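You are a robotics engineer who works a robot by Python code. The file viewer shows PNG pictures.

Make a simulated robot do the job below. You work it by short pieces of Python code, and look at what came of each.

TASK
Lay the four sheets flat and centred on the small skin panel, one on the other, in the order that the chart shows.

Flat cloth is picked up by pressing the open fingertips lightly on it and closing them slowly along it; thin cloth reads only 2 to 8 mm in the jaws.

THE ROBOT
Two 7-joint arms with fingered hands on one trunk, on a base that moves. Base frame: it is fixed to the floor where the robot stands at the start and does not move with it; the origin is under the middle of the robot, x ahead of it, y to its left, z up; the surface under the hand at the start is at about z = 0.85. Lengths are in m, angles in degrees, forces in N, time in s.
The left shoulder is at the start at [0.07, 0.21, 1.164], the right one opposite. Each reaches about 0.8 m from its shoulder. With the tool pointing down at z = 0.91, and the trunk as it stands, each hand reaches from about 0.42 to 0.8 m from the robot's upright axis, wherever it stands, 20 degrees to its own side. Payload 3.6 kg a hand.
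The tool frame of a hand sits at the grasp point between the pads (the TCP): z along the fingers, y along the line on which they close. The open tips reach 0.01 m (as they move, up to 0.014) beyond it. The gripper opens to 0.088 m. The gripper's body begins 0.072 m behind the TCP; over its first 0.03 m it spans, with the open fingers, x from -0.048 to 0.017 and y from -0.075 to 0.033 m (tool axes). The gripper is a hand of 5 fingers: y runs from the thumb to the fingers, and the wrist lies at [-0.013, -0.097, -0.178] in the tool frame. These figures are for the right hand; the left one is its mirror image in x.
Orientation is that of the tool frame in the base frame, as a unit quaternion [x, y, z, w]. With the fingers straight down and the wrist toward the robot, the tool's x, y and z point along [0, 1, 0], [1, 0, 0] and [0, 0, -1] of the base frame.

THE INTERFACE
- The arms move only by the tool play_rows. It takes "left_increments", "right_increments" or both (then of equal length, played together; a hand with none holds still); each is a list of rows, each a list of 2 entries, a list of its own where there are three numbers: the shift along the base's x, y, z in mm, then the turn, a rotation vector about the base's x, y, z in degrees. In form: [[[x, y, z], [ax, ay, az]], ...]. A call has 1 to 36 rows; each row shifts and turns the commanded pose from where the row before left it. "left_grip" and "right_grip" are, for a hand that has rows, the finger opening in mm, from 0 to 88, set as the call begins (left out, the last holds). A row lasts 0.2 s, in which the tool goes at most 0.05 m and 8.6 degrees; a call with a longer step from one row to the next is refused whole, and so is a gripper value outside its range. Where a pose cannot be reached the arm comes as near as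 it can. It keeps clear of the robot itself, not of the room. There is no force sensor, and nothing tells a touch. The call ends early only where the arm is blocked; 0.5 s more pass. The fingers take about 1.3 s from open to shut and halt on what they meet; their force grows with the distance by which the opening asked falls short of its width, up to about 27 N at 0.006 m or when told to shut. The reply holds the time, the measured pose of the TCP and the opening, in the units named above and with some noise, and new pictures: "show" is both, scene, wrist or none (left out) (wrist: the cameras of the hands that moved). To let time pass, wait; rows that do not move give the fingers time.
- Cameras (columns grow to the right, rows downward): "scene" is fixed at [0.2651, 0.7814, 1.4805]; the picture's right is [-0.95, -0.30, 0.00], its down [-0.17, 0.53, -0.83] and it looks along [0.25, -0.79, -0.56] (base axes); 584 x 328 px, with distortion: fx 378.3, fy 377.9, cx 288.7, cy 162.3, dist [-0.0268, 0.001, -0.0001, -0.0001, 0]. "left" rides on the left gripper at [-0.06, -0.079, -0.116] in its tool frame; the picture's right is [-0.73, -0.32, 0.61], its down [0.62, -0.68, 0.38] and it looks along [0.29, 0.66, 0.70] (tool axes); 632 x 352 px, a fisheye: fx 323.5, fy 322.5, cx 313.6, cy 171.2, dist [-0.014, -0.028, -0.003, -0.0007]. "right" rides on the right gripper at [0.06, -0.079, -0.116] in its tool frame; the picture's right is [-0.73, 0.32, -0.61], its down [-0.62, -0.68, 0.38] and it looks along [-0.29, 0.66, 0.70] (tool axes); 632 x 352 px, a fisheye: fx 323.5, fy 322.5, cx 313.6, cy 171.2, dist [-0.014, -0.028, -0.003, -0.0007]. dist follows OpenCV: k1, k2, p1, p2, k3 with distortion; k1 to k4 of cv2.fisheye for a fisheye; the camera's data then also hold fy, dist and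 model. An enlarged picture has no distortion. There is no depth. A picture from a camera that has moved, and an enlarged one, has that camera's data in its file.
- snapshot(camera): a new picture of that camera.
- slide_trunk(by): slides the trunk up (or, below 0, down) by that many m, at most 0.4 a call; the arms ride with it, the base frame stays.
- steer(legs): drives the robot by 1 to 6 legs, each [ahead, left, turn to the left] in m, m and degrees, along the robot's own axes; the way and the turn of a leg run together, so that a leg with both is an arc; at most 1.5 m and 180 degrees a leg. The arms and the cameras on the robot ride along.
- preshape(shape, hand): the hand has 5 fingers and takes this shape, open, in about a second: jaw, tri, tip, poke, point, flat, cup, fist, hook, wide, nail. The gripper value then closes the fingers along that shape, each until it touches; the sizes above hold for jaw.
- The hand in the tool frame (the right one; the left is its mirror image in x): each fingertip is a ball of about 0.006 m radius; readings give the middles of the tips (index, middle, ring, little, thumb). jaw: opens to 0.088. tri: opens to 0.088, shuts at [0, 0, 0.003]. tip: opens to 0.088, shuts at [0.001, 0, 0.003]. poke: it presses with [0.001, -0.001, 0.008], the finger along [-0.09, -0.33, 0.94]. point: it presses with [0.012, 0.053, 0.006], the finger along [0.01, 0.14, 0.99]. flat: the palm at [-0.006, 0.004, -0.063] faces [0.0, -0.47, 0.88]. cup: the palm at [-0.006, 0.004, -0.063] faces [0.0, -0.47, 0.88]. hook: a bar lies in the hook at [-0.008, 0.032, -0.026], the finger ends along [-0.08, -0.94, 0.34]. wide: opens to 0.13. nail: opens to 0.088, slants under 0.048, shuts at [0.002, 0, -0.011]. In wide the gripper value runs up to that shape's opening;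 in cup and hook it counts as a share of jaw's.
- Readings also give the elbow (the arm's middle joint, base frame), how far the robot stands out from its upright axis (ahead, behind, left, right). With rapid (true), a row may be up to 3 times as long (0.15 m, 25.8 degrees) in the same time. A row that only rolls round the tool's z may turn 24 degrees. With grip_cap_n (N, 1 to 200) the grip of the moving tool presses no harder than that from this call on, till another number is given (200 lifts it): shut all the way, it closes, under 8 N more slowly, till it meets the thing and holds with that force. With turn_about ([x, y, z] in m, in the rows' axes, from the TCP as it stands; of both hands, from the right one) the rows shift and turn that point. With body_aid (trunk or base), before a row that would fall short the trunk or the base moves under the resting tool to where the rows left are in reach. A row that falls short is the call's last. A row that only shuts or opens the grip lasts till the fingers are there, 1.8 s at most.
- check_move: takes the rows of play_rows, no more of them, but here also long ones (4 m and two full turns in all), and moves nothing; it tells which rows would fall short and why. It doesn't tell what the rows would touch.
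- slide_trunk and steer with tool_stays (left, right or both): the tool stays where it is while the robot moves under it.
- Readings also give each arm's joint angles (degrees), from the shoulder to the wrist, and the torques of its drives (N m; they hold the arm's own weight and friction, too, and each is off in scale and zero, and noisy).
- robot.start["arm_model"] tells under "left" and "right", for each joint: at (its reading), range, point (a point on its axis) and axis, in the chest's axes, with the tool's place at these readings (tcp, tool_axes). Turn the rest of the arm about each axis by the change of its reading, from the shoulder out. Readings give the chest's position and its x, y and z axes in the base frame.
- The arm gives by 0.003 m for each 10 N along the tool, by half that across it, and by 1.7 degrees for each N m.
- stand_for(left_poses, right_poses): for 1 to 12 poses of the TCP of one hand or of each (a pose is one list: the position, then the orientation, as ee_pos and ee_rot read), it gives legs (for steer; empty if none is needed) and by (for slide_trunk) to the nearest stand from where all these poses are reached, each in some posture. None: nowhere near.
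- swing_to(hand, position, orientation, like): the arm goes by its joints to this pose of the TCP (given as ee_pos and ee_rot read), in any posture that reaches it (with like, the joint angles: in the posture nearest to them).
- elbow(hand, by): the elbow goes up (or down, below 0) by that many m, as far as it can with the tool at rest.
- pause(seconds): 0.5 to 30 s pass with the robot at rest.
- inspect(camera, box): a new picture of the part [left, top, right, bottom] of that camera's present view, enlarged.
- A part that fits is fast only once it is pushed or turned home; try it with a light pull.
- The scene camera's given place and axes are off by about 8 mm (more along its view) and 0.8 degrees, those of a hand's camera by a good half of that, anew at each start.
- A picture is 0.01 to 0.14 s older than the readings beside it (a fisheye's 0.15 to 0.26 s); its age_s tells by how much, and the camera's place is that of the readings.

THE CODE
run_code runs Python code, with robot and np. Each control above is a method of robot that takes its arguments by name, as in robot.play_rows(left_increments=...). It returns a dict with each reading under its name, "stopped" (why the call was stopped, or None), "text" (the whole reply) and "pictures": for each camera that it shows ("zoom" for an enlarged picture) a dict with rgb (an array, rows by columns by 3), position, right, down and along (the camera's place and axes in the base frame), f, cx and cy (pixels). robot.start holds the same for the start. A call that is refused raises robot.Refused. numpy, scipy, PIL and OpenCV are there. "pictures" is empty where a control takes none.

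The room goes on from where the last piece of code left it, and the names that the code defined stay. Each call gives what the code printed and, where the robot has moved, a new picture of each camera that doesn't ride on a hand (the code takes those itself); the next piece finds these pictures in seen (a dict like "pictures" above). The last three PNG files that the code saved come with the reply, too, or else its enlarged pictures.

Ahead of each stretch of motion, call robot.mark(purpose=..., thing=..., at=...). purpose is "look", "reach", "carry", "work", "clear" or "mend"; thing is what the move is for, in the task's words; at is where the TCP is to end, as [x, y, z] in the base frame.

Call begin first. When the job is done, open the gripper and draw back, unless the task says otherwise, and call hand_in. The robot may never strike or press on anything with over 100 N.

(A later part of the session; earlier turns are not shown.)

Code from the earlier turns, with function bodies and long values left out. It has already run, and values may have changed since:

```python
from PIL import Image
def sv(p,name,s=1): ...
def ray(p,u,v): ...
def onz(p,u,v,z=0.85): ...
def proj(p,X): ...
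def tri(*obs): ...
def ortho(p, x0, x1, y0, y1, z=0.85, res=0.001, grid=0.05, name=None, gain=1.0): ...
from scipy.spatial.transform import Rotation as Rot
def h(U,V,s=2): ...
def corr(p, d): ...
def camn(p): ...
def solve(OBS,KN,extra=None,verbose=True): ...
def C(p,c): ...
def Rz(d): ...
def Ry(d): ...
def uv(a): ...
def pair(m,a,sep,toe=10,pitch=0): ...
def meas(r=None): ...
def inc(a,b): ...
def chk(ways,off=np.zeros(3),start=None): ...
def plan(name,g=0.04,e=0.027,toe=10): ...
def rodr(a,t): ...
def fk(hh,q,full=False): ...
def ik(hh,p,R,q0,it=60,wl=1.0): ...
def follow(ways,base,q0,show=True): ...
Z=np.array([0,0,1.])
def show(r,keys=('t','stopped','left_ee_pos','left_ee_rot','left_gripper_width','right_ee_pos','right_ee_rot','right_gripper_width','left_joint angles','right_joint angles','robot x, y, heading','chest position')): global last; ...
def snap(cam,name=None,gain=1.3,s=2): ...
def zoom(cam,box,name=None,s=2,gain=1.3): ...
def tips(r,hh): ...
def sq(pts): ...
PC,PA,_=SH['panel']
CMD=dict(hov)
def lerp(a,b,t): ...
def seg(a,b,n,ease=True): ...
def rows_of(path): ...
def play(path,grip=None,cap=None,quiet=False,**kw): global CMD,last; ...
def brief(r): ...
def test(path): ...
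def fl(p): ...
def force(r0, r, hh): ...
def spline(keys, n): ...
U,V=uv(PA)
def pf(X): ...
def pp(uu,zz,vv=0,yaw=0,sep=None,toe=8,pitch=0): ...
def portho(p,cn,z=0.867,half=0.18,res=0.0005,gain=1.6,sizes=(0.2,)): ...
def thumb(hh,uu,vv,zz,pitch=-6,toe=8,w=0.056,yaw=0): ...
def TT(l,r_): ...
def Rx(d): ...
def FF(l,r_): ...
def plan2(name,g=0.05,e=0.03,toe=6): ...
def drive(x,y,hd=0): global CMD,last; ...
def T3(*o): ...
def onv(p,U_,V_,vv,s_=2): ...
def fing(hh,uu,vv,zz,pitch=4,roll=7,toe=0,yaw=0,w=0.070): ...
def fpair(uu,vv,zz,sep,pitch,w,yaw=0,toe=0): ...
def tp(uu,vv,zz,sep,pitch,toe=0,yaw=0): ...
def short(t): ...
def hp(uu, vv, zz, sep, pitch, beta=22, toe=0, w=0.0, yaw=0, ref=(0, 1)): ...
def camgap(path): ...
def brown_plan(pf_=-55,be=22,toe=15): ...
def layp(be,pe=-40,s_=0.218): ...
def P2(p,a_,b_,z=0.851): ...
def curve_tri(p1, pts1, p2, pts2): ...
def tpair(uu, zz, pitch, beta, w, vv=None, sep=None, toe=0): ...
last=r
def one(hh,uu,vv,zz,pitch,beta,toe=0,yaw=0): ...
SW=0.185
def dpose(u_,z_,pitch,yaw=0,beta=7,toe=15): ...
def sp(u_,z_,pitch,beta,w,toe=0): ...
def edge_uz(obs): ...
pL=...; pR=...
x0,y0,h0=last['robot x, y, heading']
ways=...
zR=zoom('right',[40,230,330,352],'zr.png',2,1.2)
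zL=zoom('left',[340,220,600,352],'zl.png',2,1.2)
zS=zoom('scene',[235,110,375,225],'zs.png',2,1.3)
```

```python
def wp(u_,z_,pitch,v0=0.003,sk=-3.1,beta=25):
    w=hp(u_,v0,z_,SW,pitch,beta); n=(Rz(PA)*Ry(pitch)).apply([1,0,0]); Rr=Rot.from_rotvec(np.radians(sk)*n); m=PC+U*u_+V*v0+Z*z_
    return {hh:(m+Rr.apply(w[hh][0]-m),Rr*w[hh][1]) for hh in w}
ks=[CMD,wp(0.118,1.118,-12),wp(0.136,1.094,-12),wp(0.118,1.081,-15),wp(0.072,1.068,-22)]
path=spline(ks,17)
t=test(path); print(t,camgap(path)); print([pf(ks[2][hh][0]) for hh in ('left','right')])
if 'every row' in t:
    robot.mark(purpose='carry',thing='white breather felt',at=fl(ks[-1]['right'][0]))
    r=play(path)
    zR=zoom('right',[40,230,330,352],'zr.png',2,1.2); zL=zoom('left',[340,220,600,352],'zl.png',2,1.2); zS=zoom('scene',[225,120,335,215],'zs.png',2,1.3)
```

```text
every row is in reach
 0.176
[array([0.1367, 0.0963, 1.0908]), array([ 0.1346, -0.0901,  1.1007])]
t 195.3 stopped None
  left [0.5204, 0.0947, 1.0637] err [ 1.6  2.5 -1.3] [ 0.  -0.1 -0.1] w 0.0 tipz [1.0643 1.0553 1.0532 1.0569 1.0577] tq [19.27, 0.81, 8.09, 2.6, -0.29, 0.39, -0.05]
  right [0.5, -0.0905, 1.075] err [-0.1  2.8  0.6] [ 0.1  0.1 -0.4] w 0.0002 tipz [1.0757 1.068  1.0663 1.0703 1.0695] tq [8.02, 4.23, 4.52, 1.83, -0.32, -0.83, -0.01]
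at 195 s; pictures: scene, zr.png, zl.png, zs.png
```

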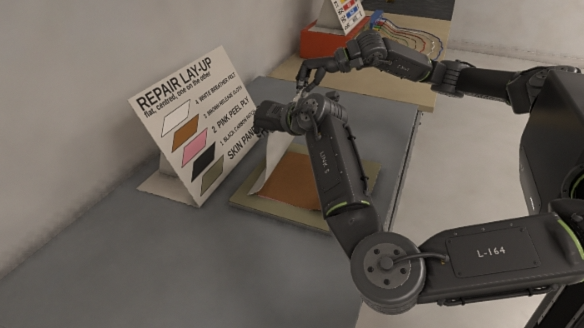

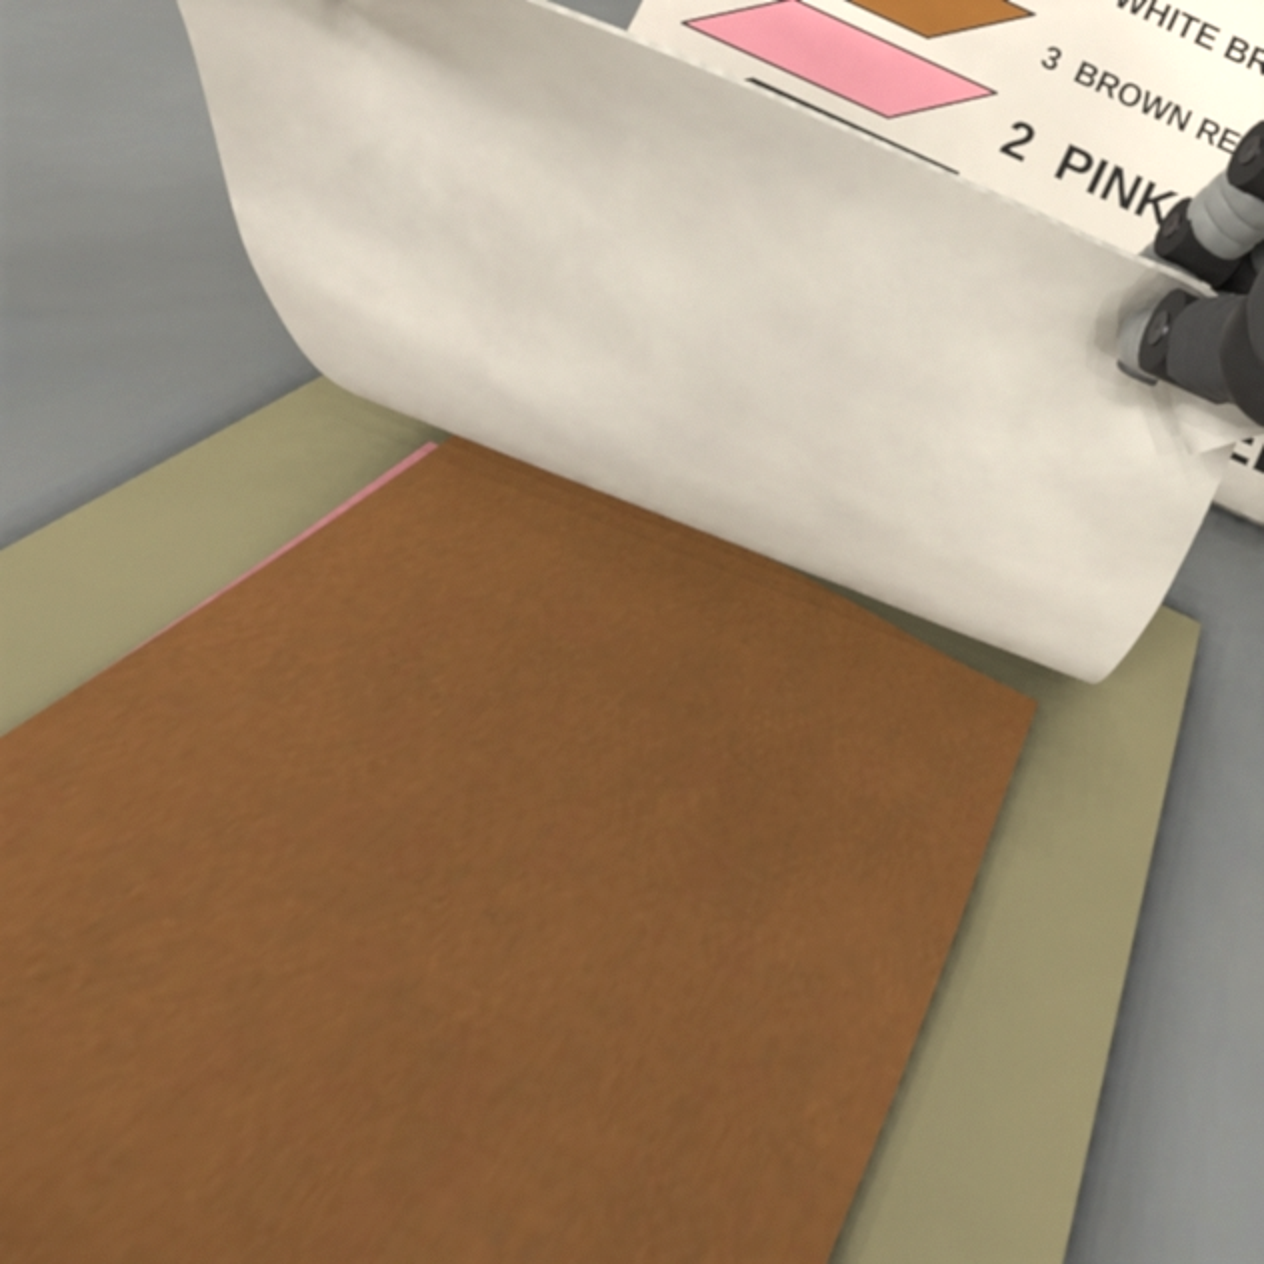

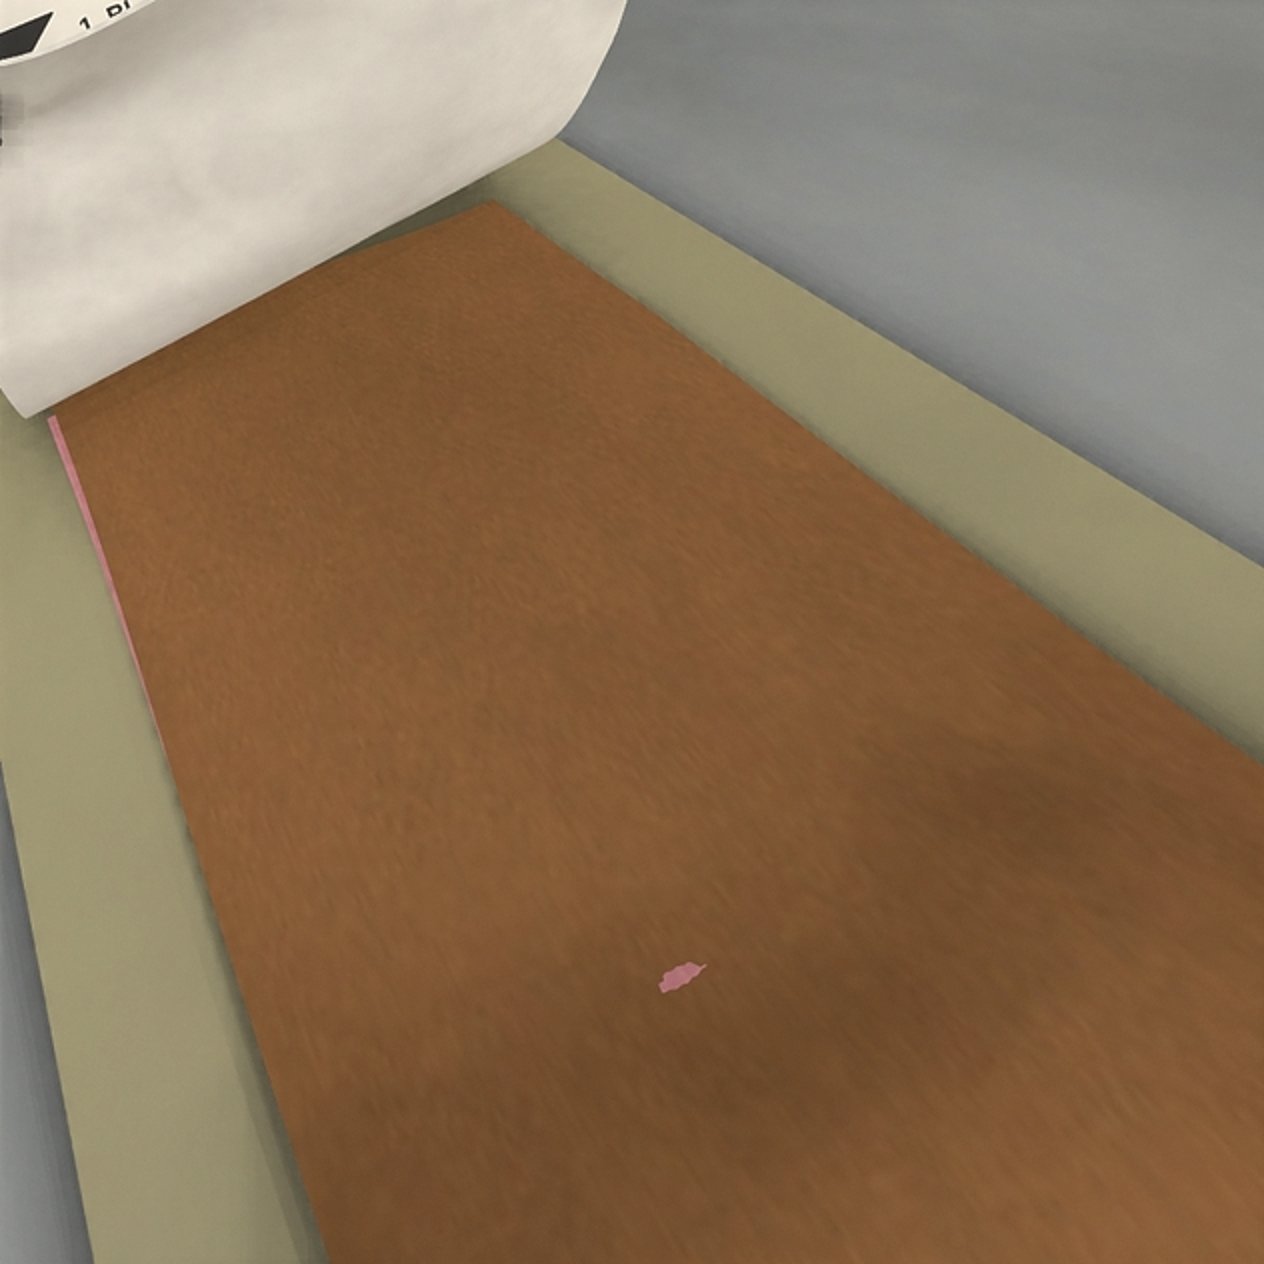

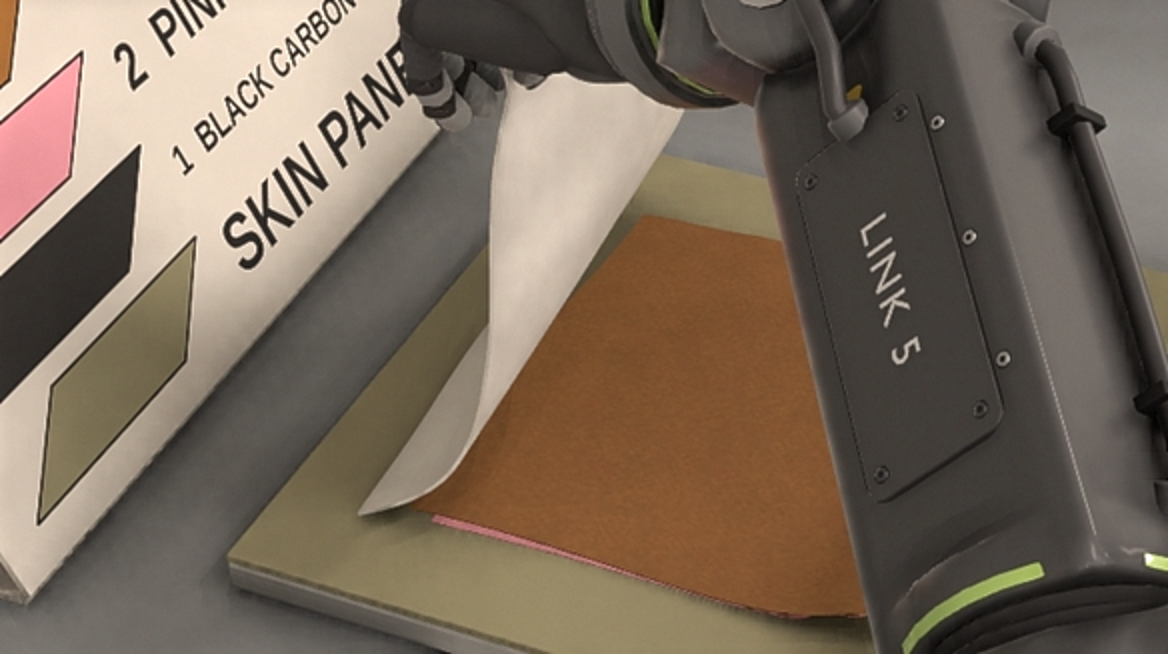

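```python
print([P2(zS,a,b,0.868) for a,b in [(358,514),(400,452),(445,386),(486,326)]])
print('side',[onv(zS,a,b,0.121) for a,b in [(358,514),(410,501),(450,474),(478,415),(490,300),(492,180),(506,95)]])
print('belly R',T3((zL,556,136),(zR,1098,683)),'belly L',T3((zL,26,417),(zR,330,380)))
```

```text
[array([0.1263, 0.1216, 0.868 ]), array([0.1288, 0.0826, 0.868 ]), array([0.1314, 0.0382, 0.868 ]), array([ 0.134 , -0.0049,  0.868 ])]
side [array([0.1266, 0.121 , 0.8675]), array([0.1049, 0.121 , 0.8809]), array([0.0885, 0.121 , 0.8988]), array([0.077 , 0.121 , 0.9289]), array([0.0718, 0.121 , 0.9793]), array([0.0705, 0.121 , 1.0274]), array([0.0652, 0.121 , 1.0608])]
belly R (array([ 0.0981, -0.1222,  0.9069]), [0.0004, 0.0004]) belly L (array([0.0826, 0.1209, 0.9089]), [0.0004, 0.0004])
at 195 s; pictures: none, as the robot has not moved
```

```python
ks=[CMD,wp(0.051,1.067,-25,0.002)]
path=spline(ks,6)
t=test(path); print(t,camgap(path))
if 'every row' in t:
    r=play(path)
    zR=zoom('right',[40,230,330,352],'zr.png',2,1.2); zL=zoom('left',[340,220,600,352],'zl.png',2,1.2); zS=zoom('scene',[225,120,335,215],'zs.png',2,1.3)
```

```text
every row is in reach
 0.176
t 196.9 stopped None
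  left [0.4971, 0.0924, 1.0634] err [-0.8 -0.5 -0.7] [0.3 0.3 0.1] w 0.0 tipz [1.0641 1.0552 1.053  1.057  1.0571] tq [18.8, 0.62, 8.13, 3.05, -0.35, 0.38, -0.04]
  right [0.4788, -0.0907, 1.0724] err [ 0.   1.9 -0.8] [ 0.   0.3 -0.2] w 0.0002 tipz [1.0732 1.0655 1.0638 1.0678 1.0666] tq [7.49, 4.85, 4.72, 1.77, -0.49, -0.78, 0.03]
at 197 s; pictures: scene, zr.png, zl.png, zs.png
```

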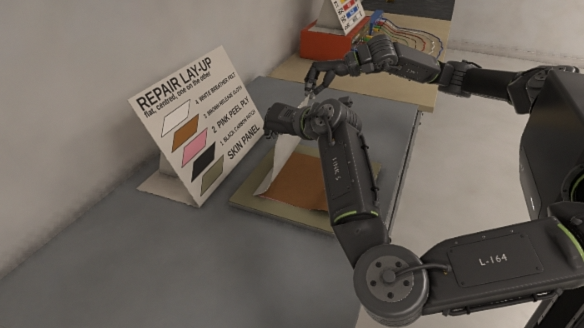

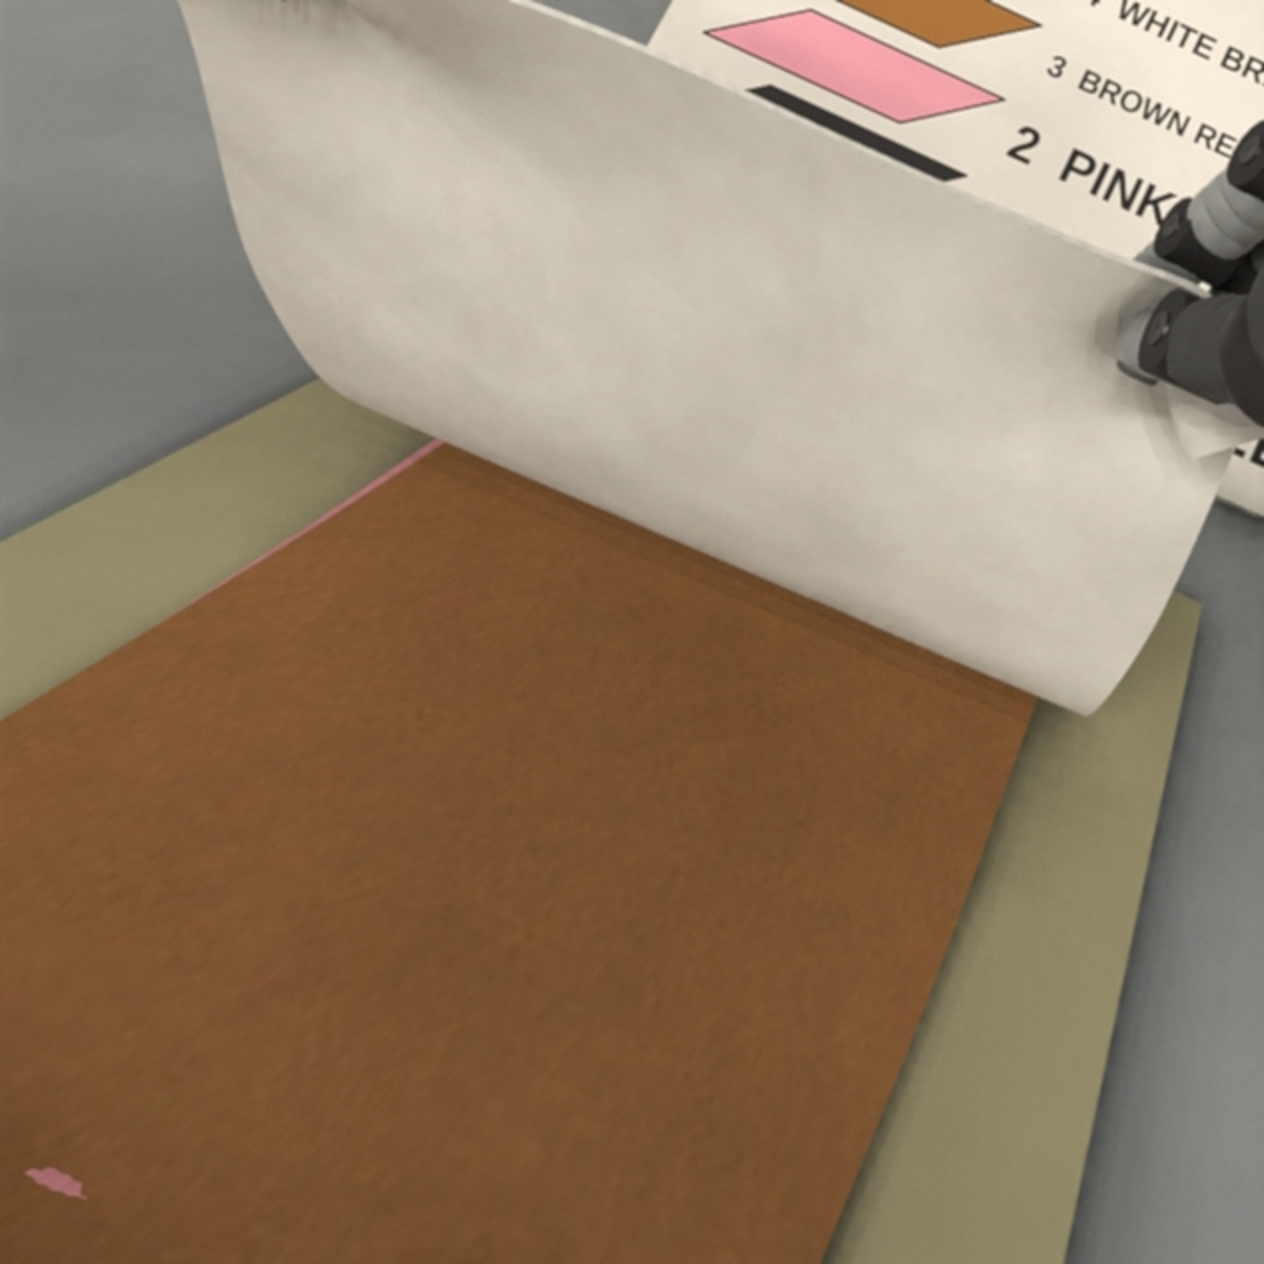

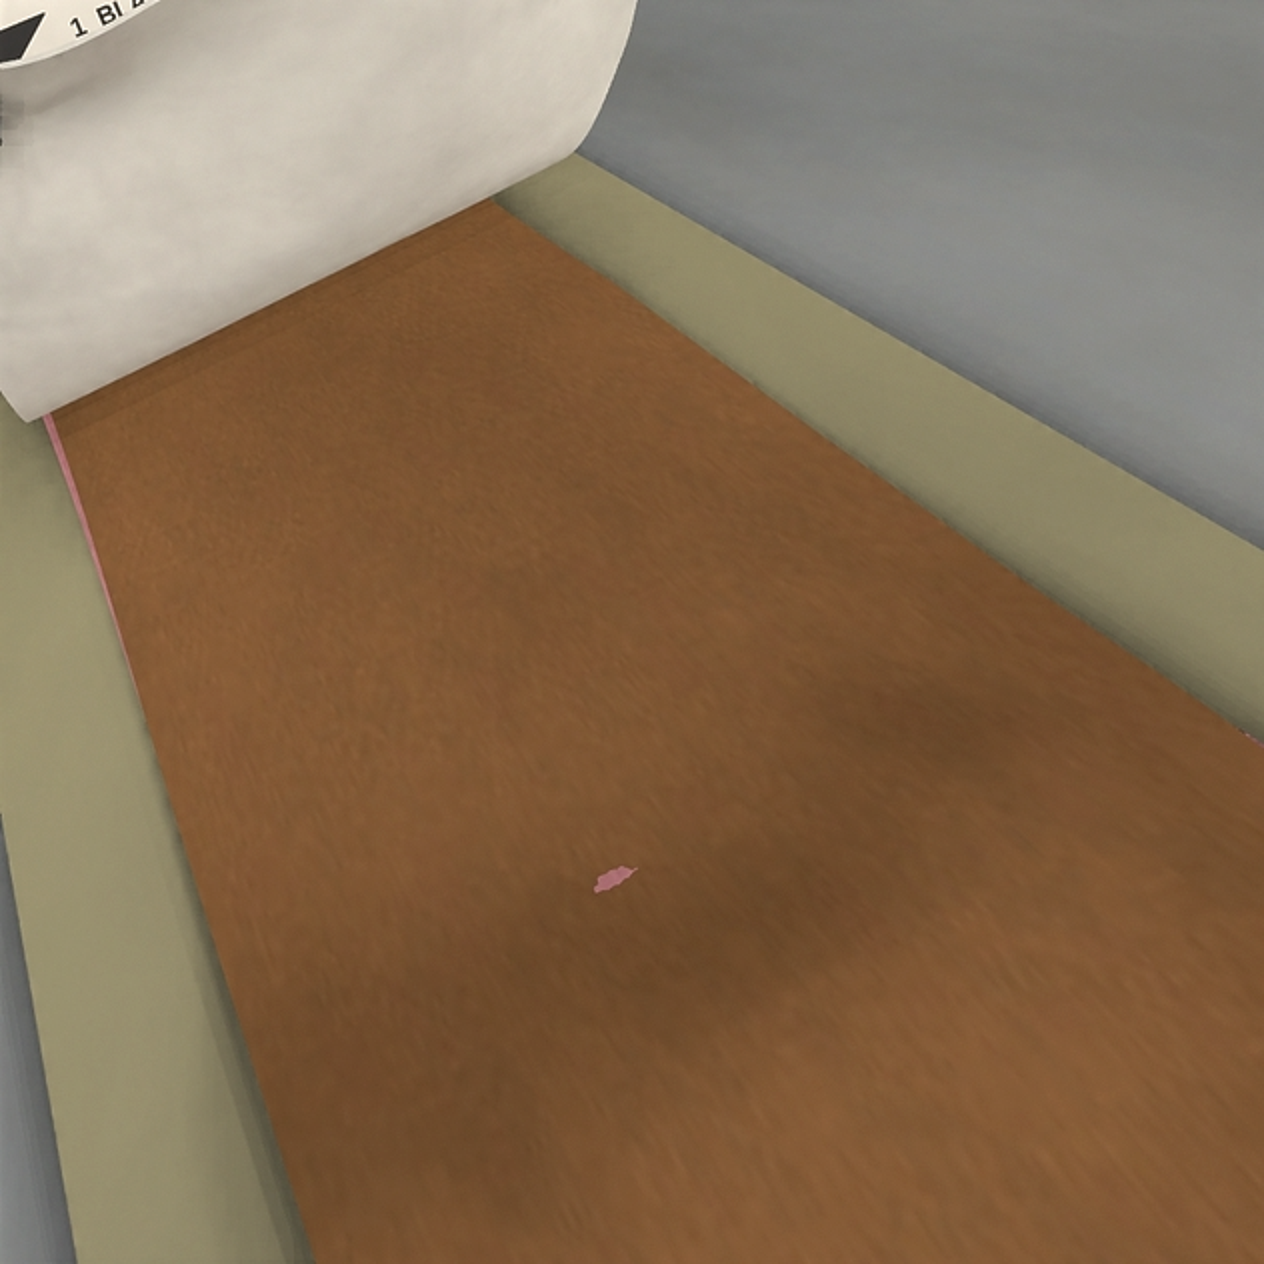

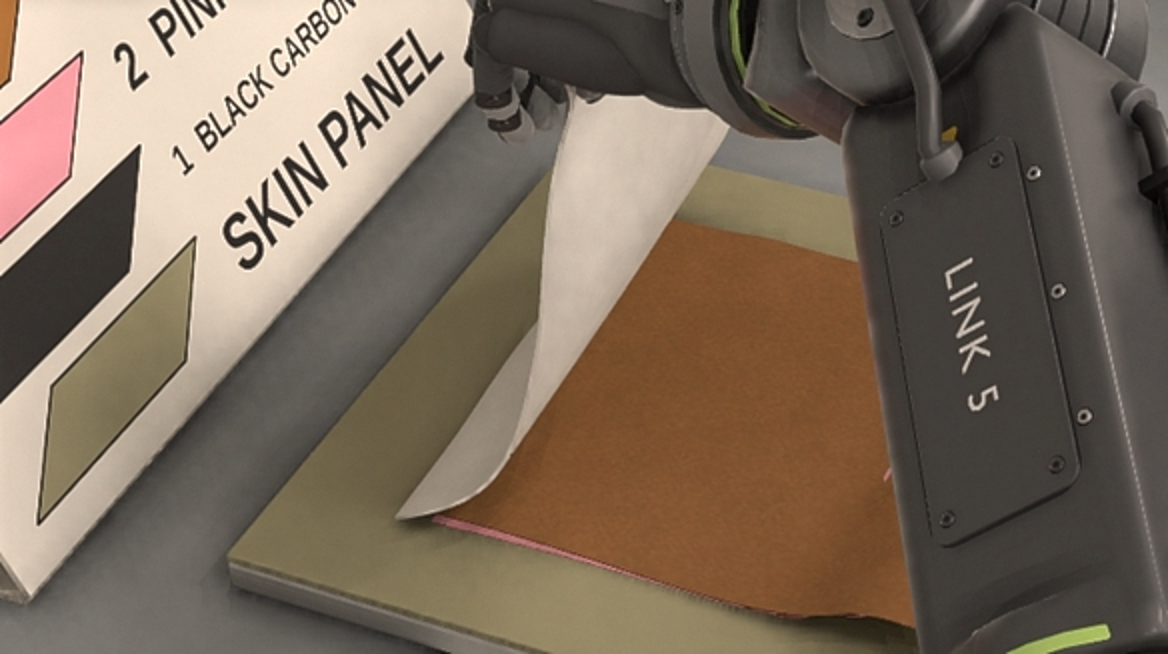

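```python
print([P2(zS,a,b,0.869) for a,b in [(396,517),(445,450),(495,383),(536,323)]])
print('belly R',T3((zL,577,151),(zR,1088,715)),'belly L',T3((zL,30,421),(zR,330,390)))
print(pf(last['left_ee_pos']),pf(last['right_ee_pos']))
```

```text
[array([0.1123, 0.1185, 0.869 ]), array([0.1132, 0.0757, 0.869 ]), array([0.1138, 0.0296, 0.869 ]), array([ 0.1158, -0.0139,  0.869 ])]
belly R (array([ 0.0739, -0.1223,  0.9093]), [0.0017, 0.0017]) belly L (array([0.0647, 0.1166, 0.9106]), [0.002, 0.002])
[0.0516 0.0947 1.0634] [ 0.048  -0.0892  1.0724]
at 197 s; pictures: none, as the robot has not moved
```

```python
ks=[CMD,wp(0.011,1.02,-33,0.002),wp(-0.027,0.98,-41,0.002),wp(-0.064,0.94,-48,0.002),wp(-0.091,0.909,-52,0.002)]
path=spline(ks,18)
rel=[wp(-0.092,0.910,-52,0.002),wp(-0.135,0.910,-50,0.002),wp(-0.175,0.925,-44,0.002)]
t=test(path+seg(ks[-1],rel[0],3)+spline(rel,9)); print(t,camgap(path))
if 'every row' in t:
    robot.mark(purpose='carry',thing='white breather felt',at=fl(ks[-1]['right'][0]))
    r=play(path)
    pR=snap('right','r.png',1.3); pL=snap('left','l.png',1.3); zS=zoom('scene',[235,130,385,235],'zs.png',2,1.3)
```

```text
right hand would fall short: row 30 (row 30: joint 4, 5 at its end (1 is at the shoulder); short by 0.006 m and 1.0 degrees; the last pose is in reach with the trunk moved by 0.05 m; with body_aid the robot looks for a place from which the rows are in reach)
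 0.176
at 197 s; pictures: scene
```

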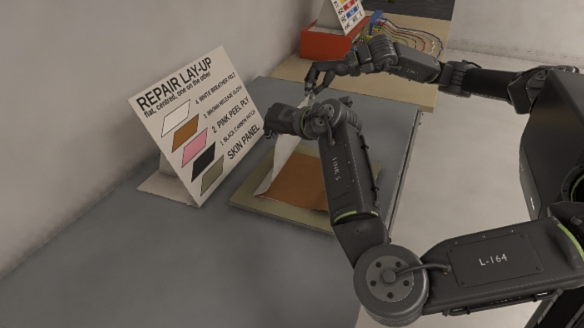

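```python
rel=[wp(-0.092,0.910,-52,0.002),wp(-0.130,0.910,-50,0.002),wp(-0.160,0.918,-46,0.002)]
t=test(path+seg(ks[-1],rel[0],3)+spline(rel,8)); print(t,camgap(path))
if 'every row' in t:
    robot.mark(purpose='carry',thing='white breather felt',at=fl(ks[-1]['right'][0]))
    r=play(path)
    pR=snap('right','r.png',1.3); pL=snap('left','l.png',1.3); zS=zoom('scene',[235,130,385,235],'zs.png',2,1.3)
```

```text
every row is in reach
 0.176
t 201.1 stopped None
  left [0.357, 0.1059, 0.9057] err [-0.6  1.7 -1.3] [ 0.1 -0.  -0.2] w 0.0 tipz [0.9074 0.9002 0.8974 0.9021 0.8979] tq [10.25, 1.04, 4.84, 6.93, -0.43, -0.02, -0.09]
  right [0.3361, -0.0792, 0.9136] err [1.4 1.8 0.4] [ 0.  -0.1 -0.1] w 0.0002 tipz [0.9153 0.9069 0.9068 0.9101 0.906 ] tq [1.66, 4.28, 1.44, 6.32, 0.01, -0.97, 0.01]
at 201 s; pictures: scene, r.png, l.png, zs.png
```

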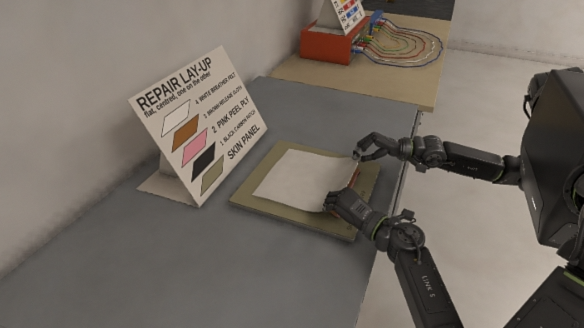

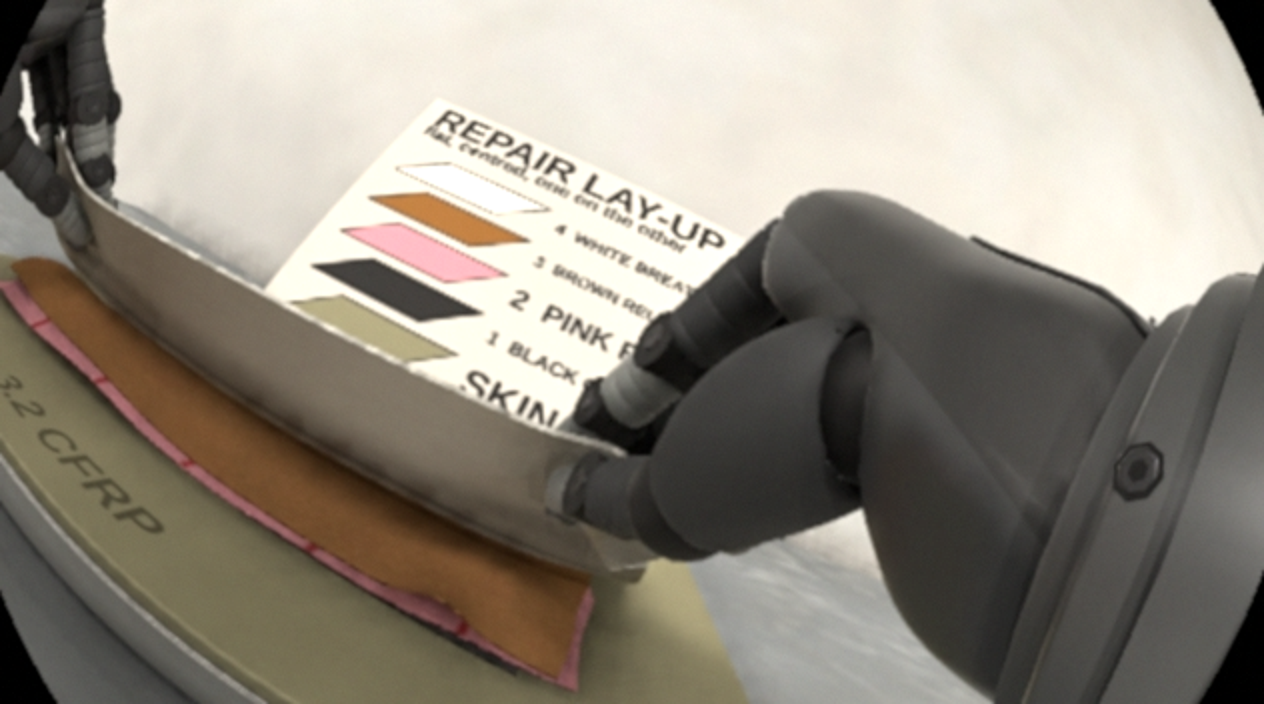

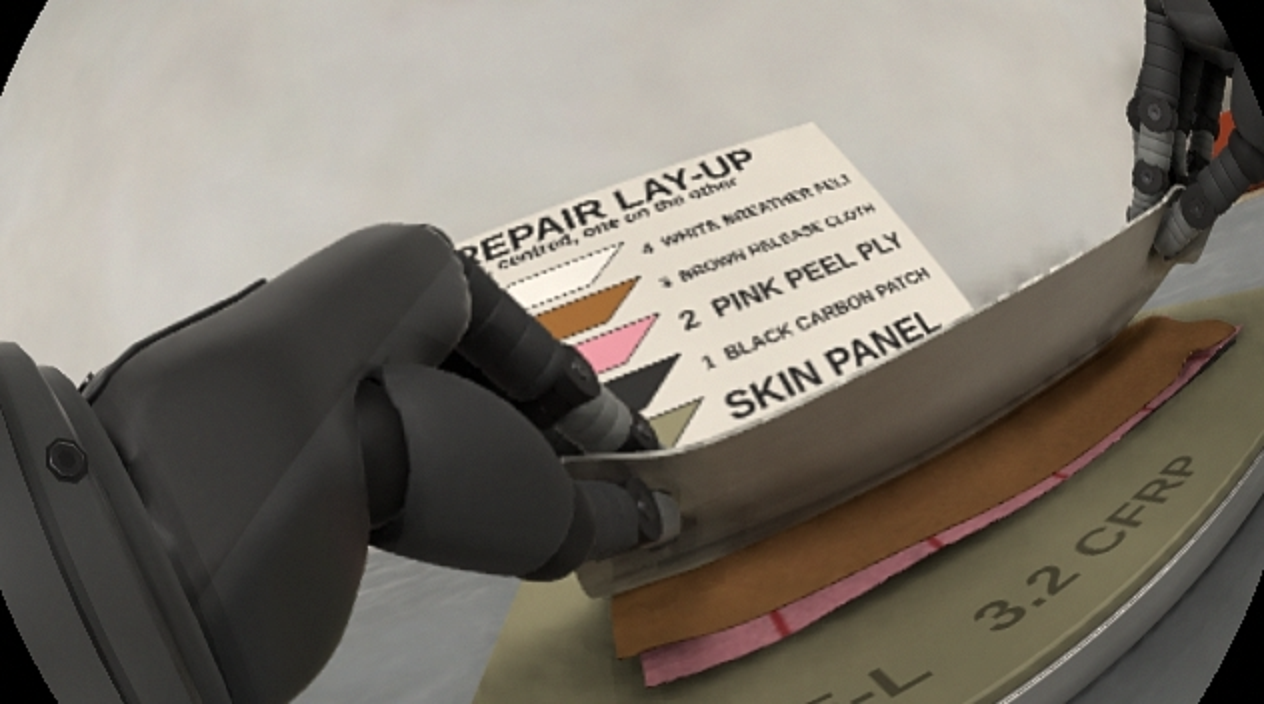

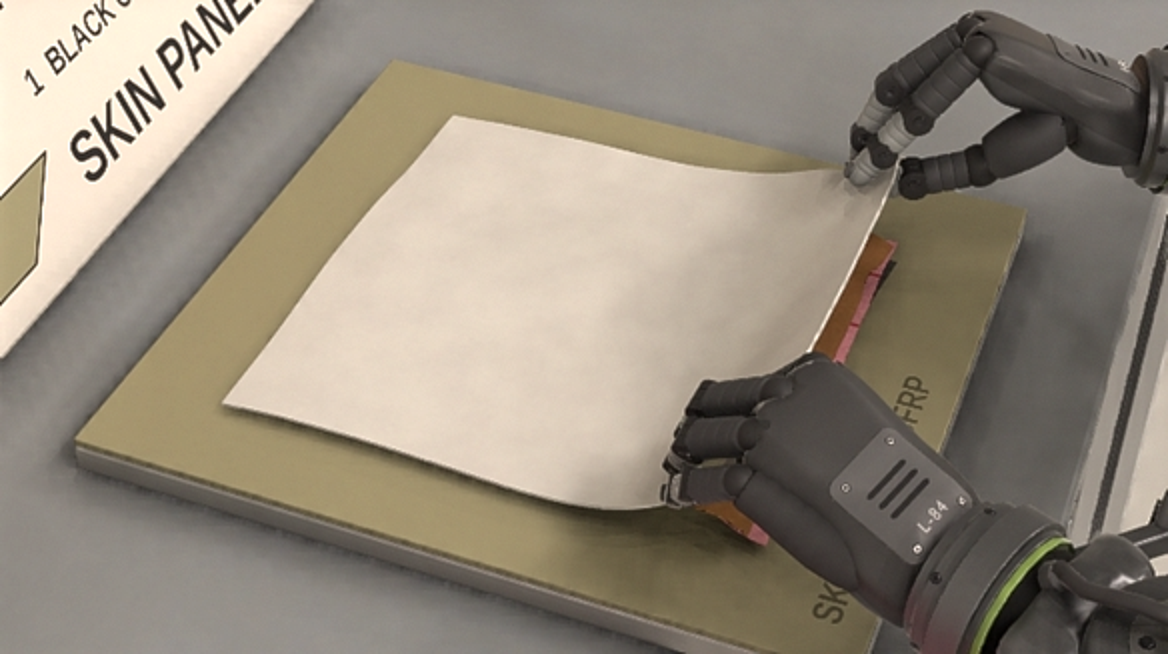

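```python
fl_,fr_=P2(zS,223,403,0.872),P2(zS,454,115,0.872); print(fl_,fr_)
if abs(fl_[0]+fr_[0]-0.24)<0.02 and abs(fl_[1]+fr_[1])<0.016:
    robot.mark(purpose='clear',thing='white breather felt',at=fl(rel[-1]['right'][0]))
    r=play(seg(CMD,rel[0],3)+spline(rel,8),grip=32)
    pR=snap('right','r.png',1.3); pL=snap('left','l.png',1.3); zS=zoom('scene',[235,130,385,235],'zs.png',2,1.3)
```

```text
[0.1125 0.1212 0.872 ] [ 0.109  -0.1161  0.872 ]
t 204.3 stopped None
  left [0.2883, 0.1104, 0.9166] err [-0.3  0.7  0.8] [-0.   0.  -0.2] w 0.0321 tipz [0.9325 0.9271 0.9248 0.9282 0.8991] tq [7.64, 2.7, 3.51, 7.17, -0.55, 0.16, -0.08]
  right [0.2677, -0.0729, 0.921] err [ 1.3  2.6 -1.8] [-0.1 -0.1 -0.3] w 0.0329 tipz [0.9363 0.9319 0.9321 0.9351 0.9033] tq [-0.02, 3.87, 1.18, 6.41, 0.03, -1.15, 0.01]
at 204 s; pictures: scene, r.png, l.png, zs.png
```

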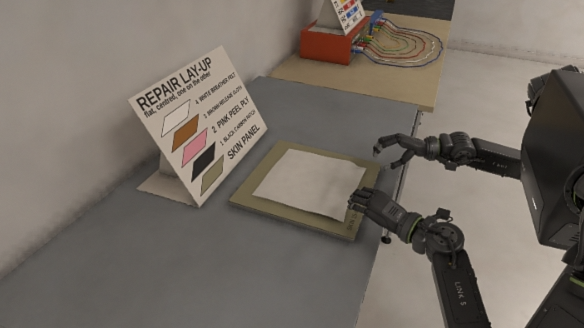

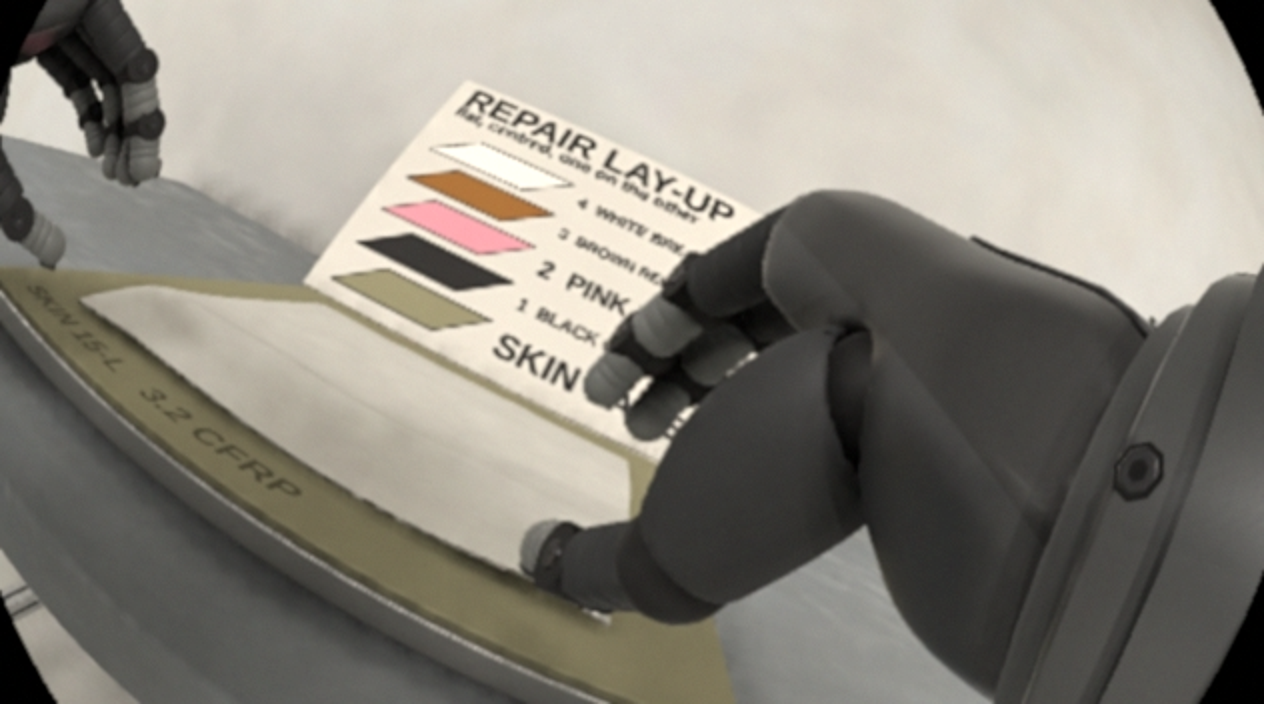

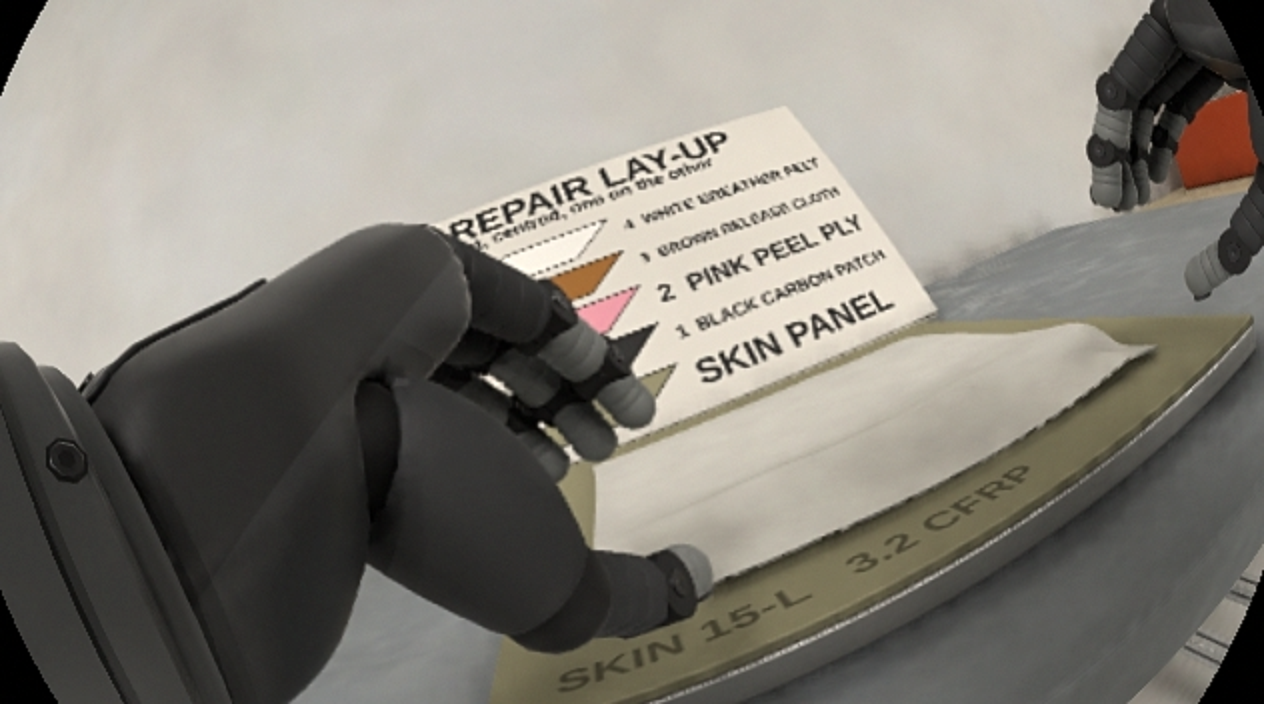

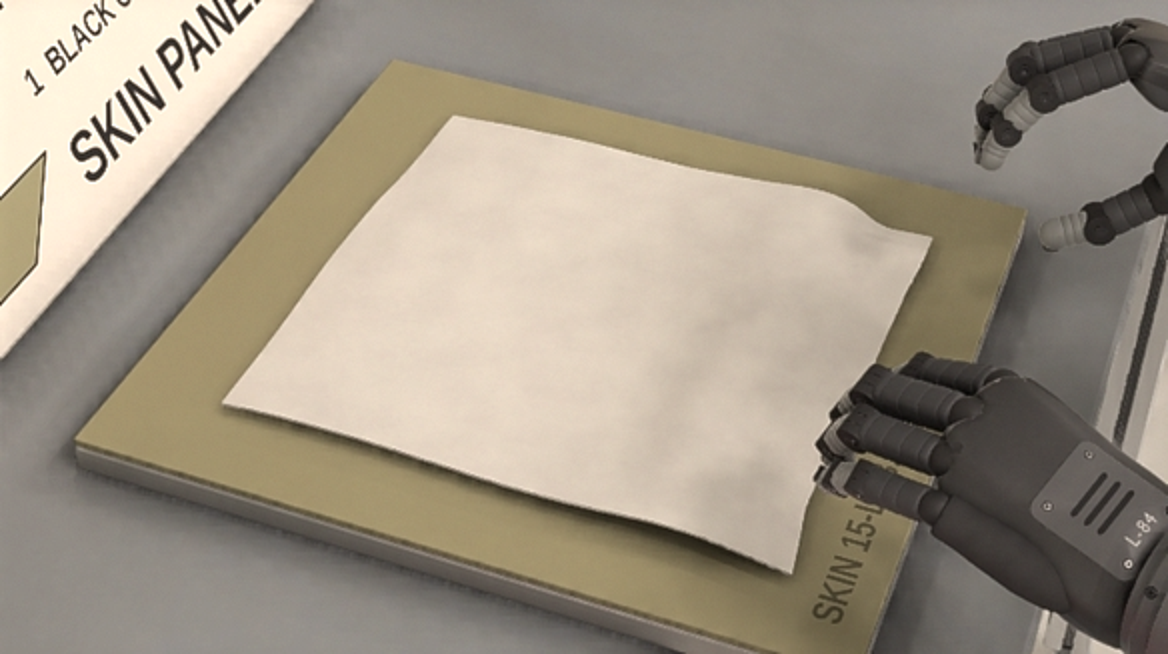

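```python
print('fl',T3((zS,223,403),(pL,594,463),(pR,325,302)),'\nfr',T3((zS,454,115),(pR,629,459),(pL,912,335)),'\nnr',T3((zS,932,237),(pL,1157,346),(pR,611,622)),'\nnl',T3((zS,791,572),(pR,80,299)))
z1=zoom('right',[20,125,190,200],'z1.png',2,1.5)
z2=zoom('left',[490,135,610,215],'z2.png',2,1.5)
z3=zoom('scene',[285,195,355,230],'z3.png',2,1.6)
```

```text
fl (array([0.1131, 0.1188, 0.8717]), [0.0015, 0.0021, 0.0012]) 
fr (array([ 0.1099, -0.1221,  0.8702]), [0.0022, 0.0021, 0.0028]) 
nr (array([-0.1251, -0.1177,  0.8687]), [0.0014, 0.0019, 0.0014]) 
nl (array([-0.125 ,  0.1221,  0.8703]), [0.0006, 0.0006])
at 204 s; pictures: z1.png, z2.png, z3.png
```

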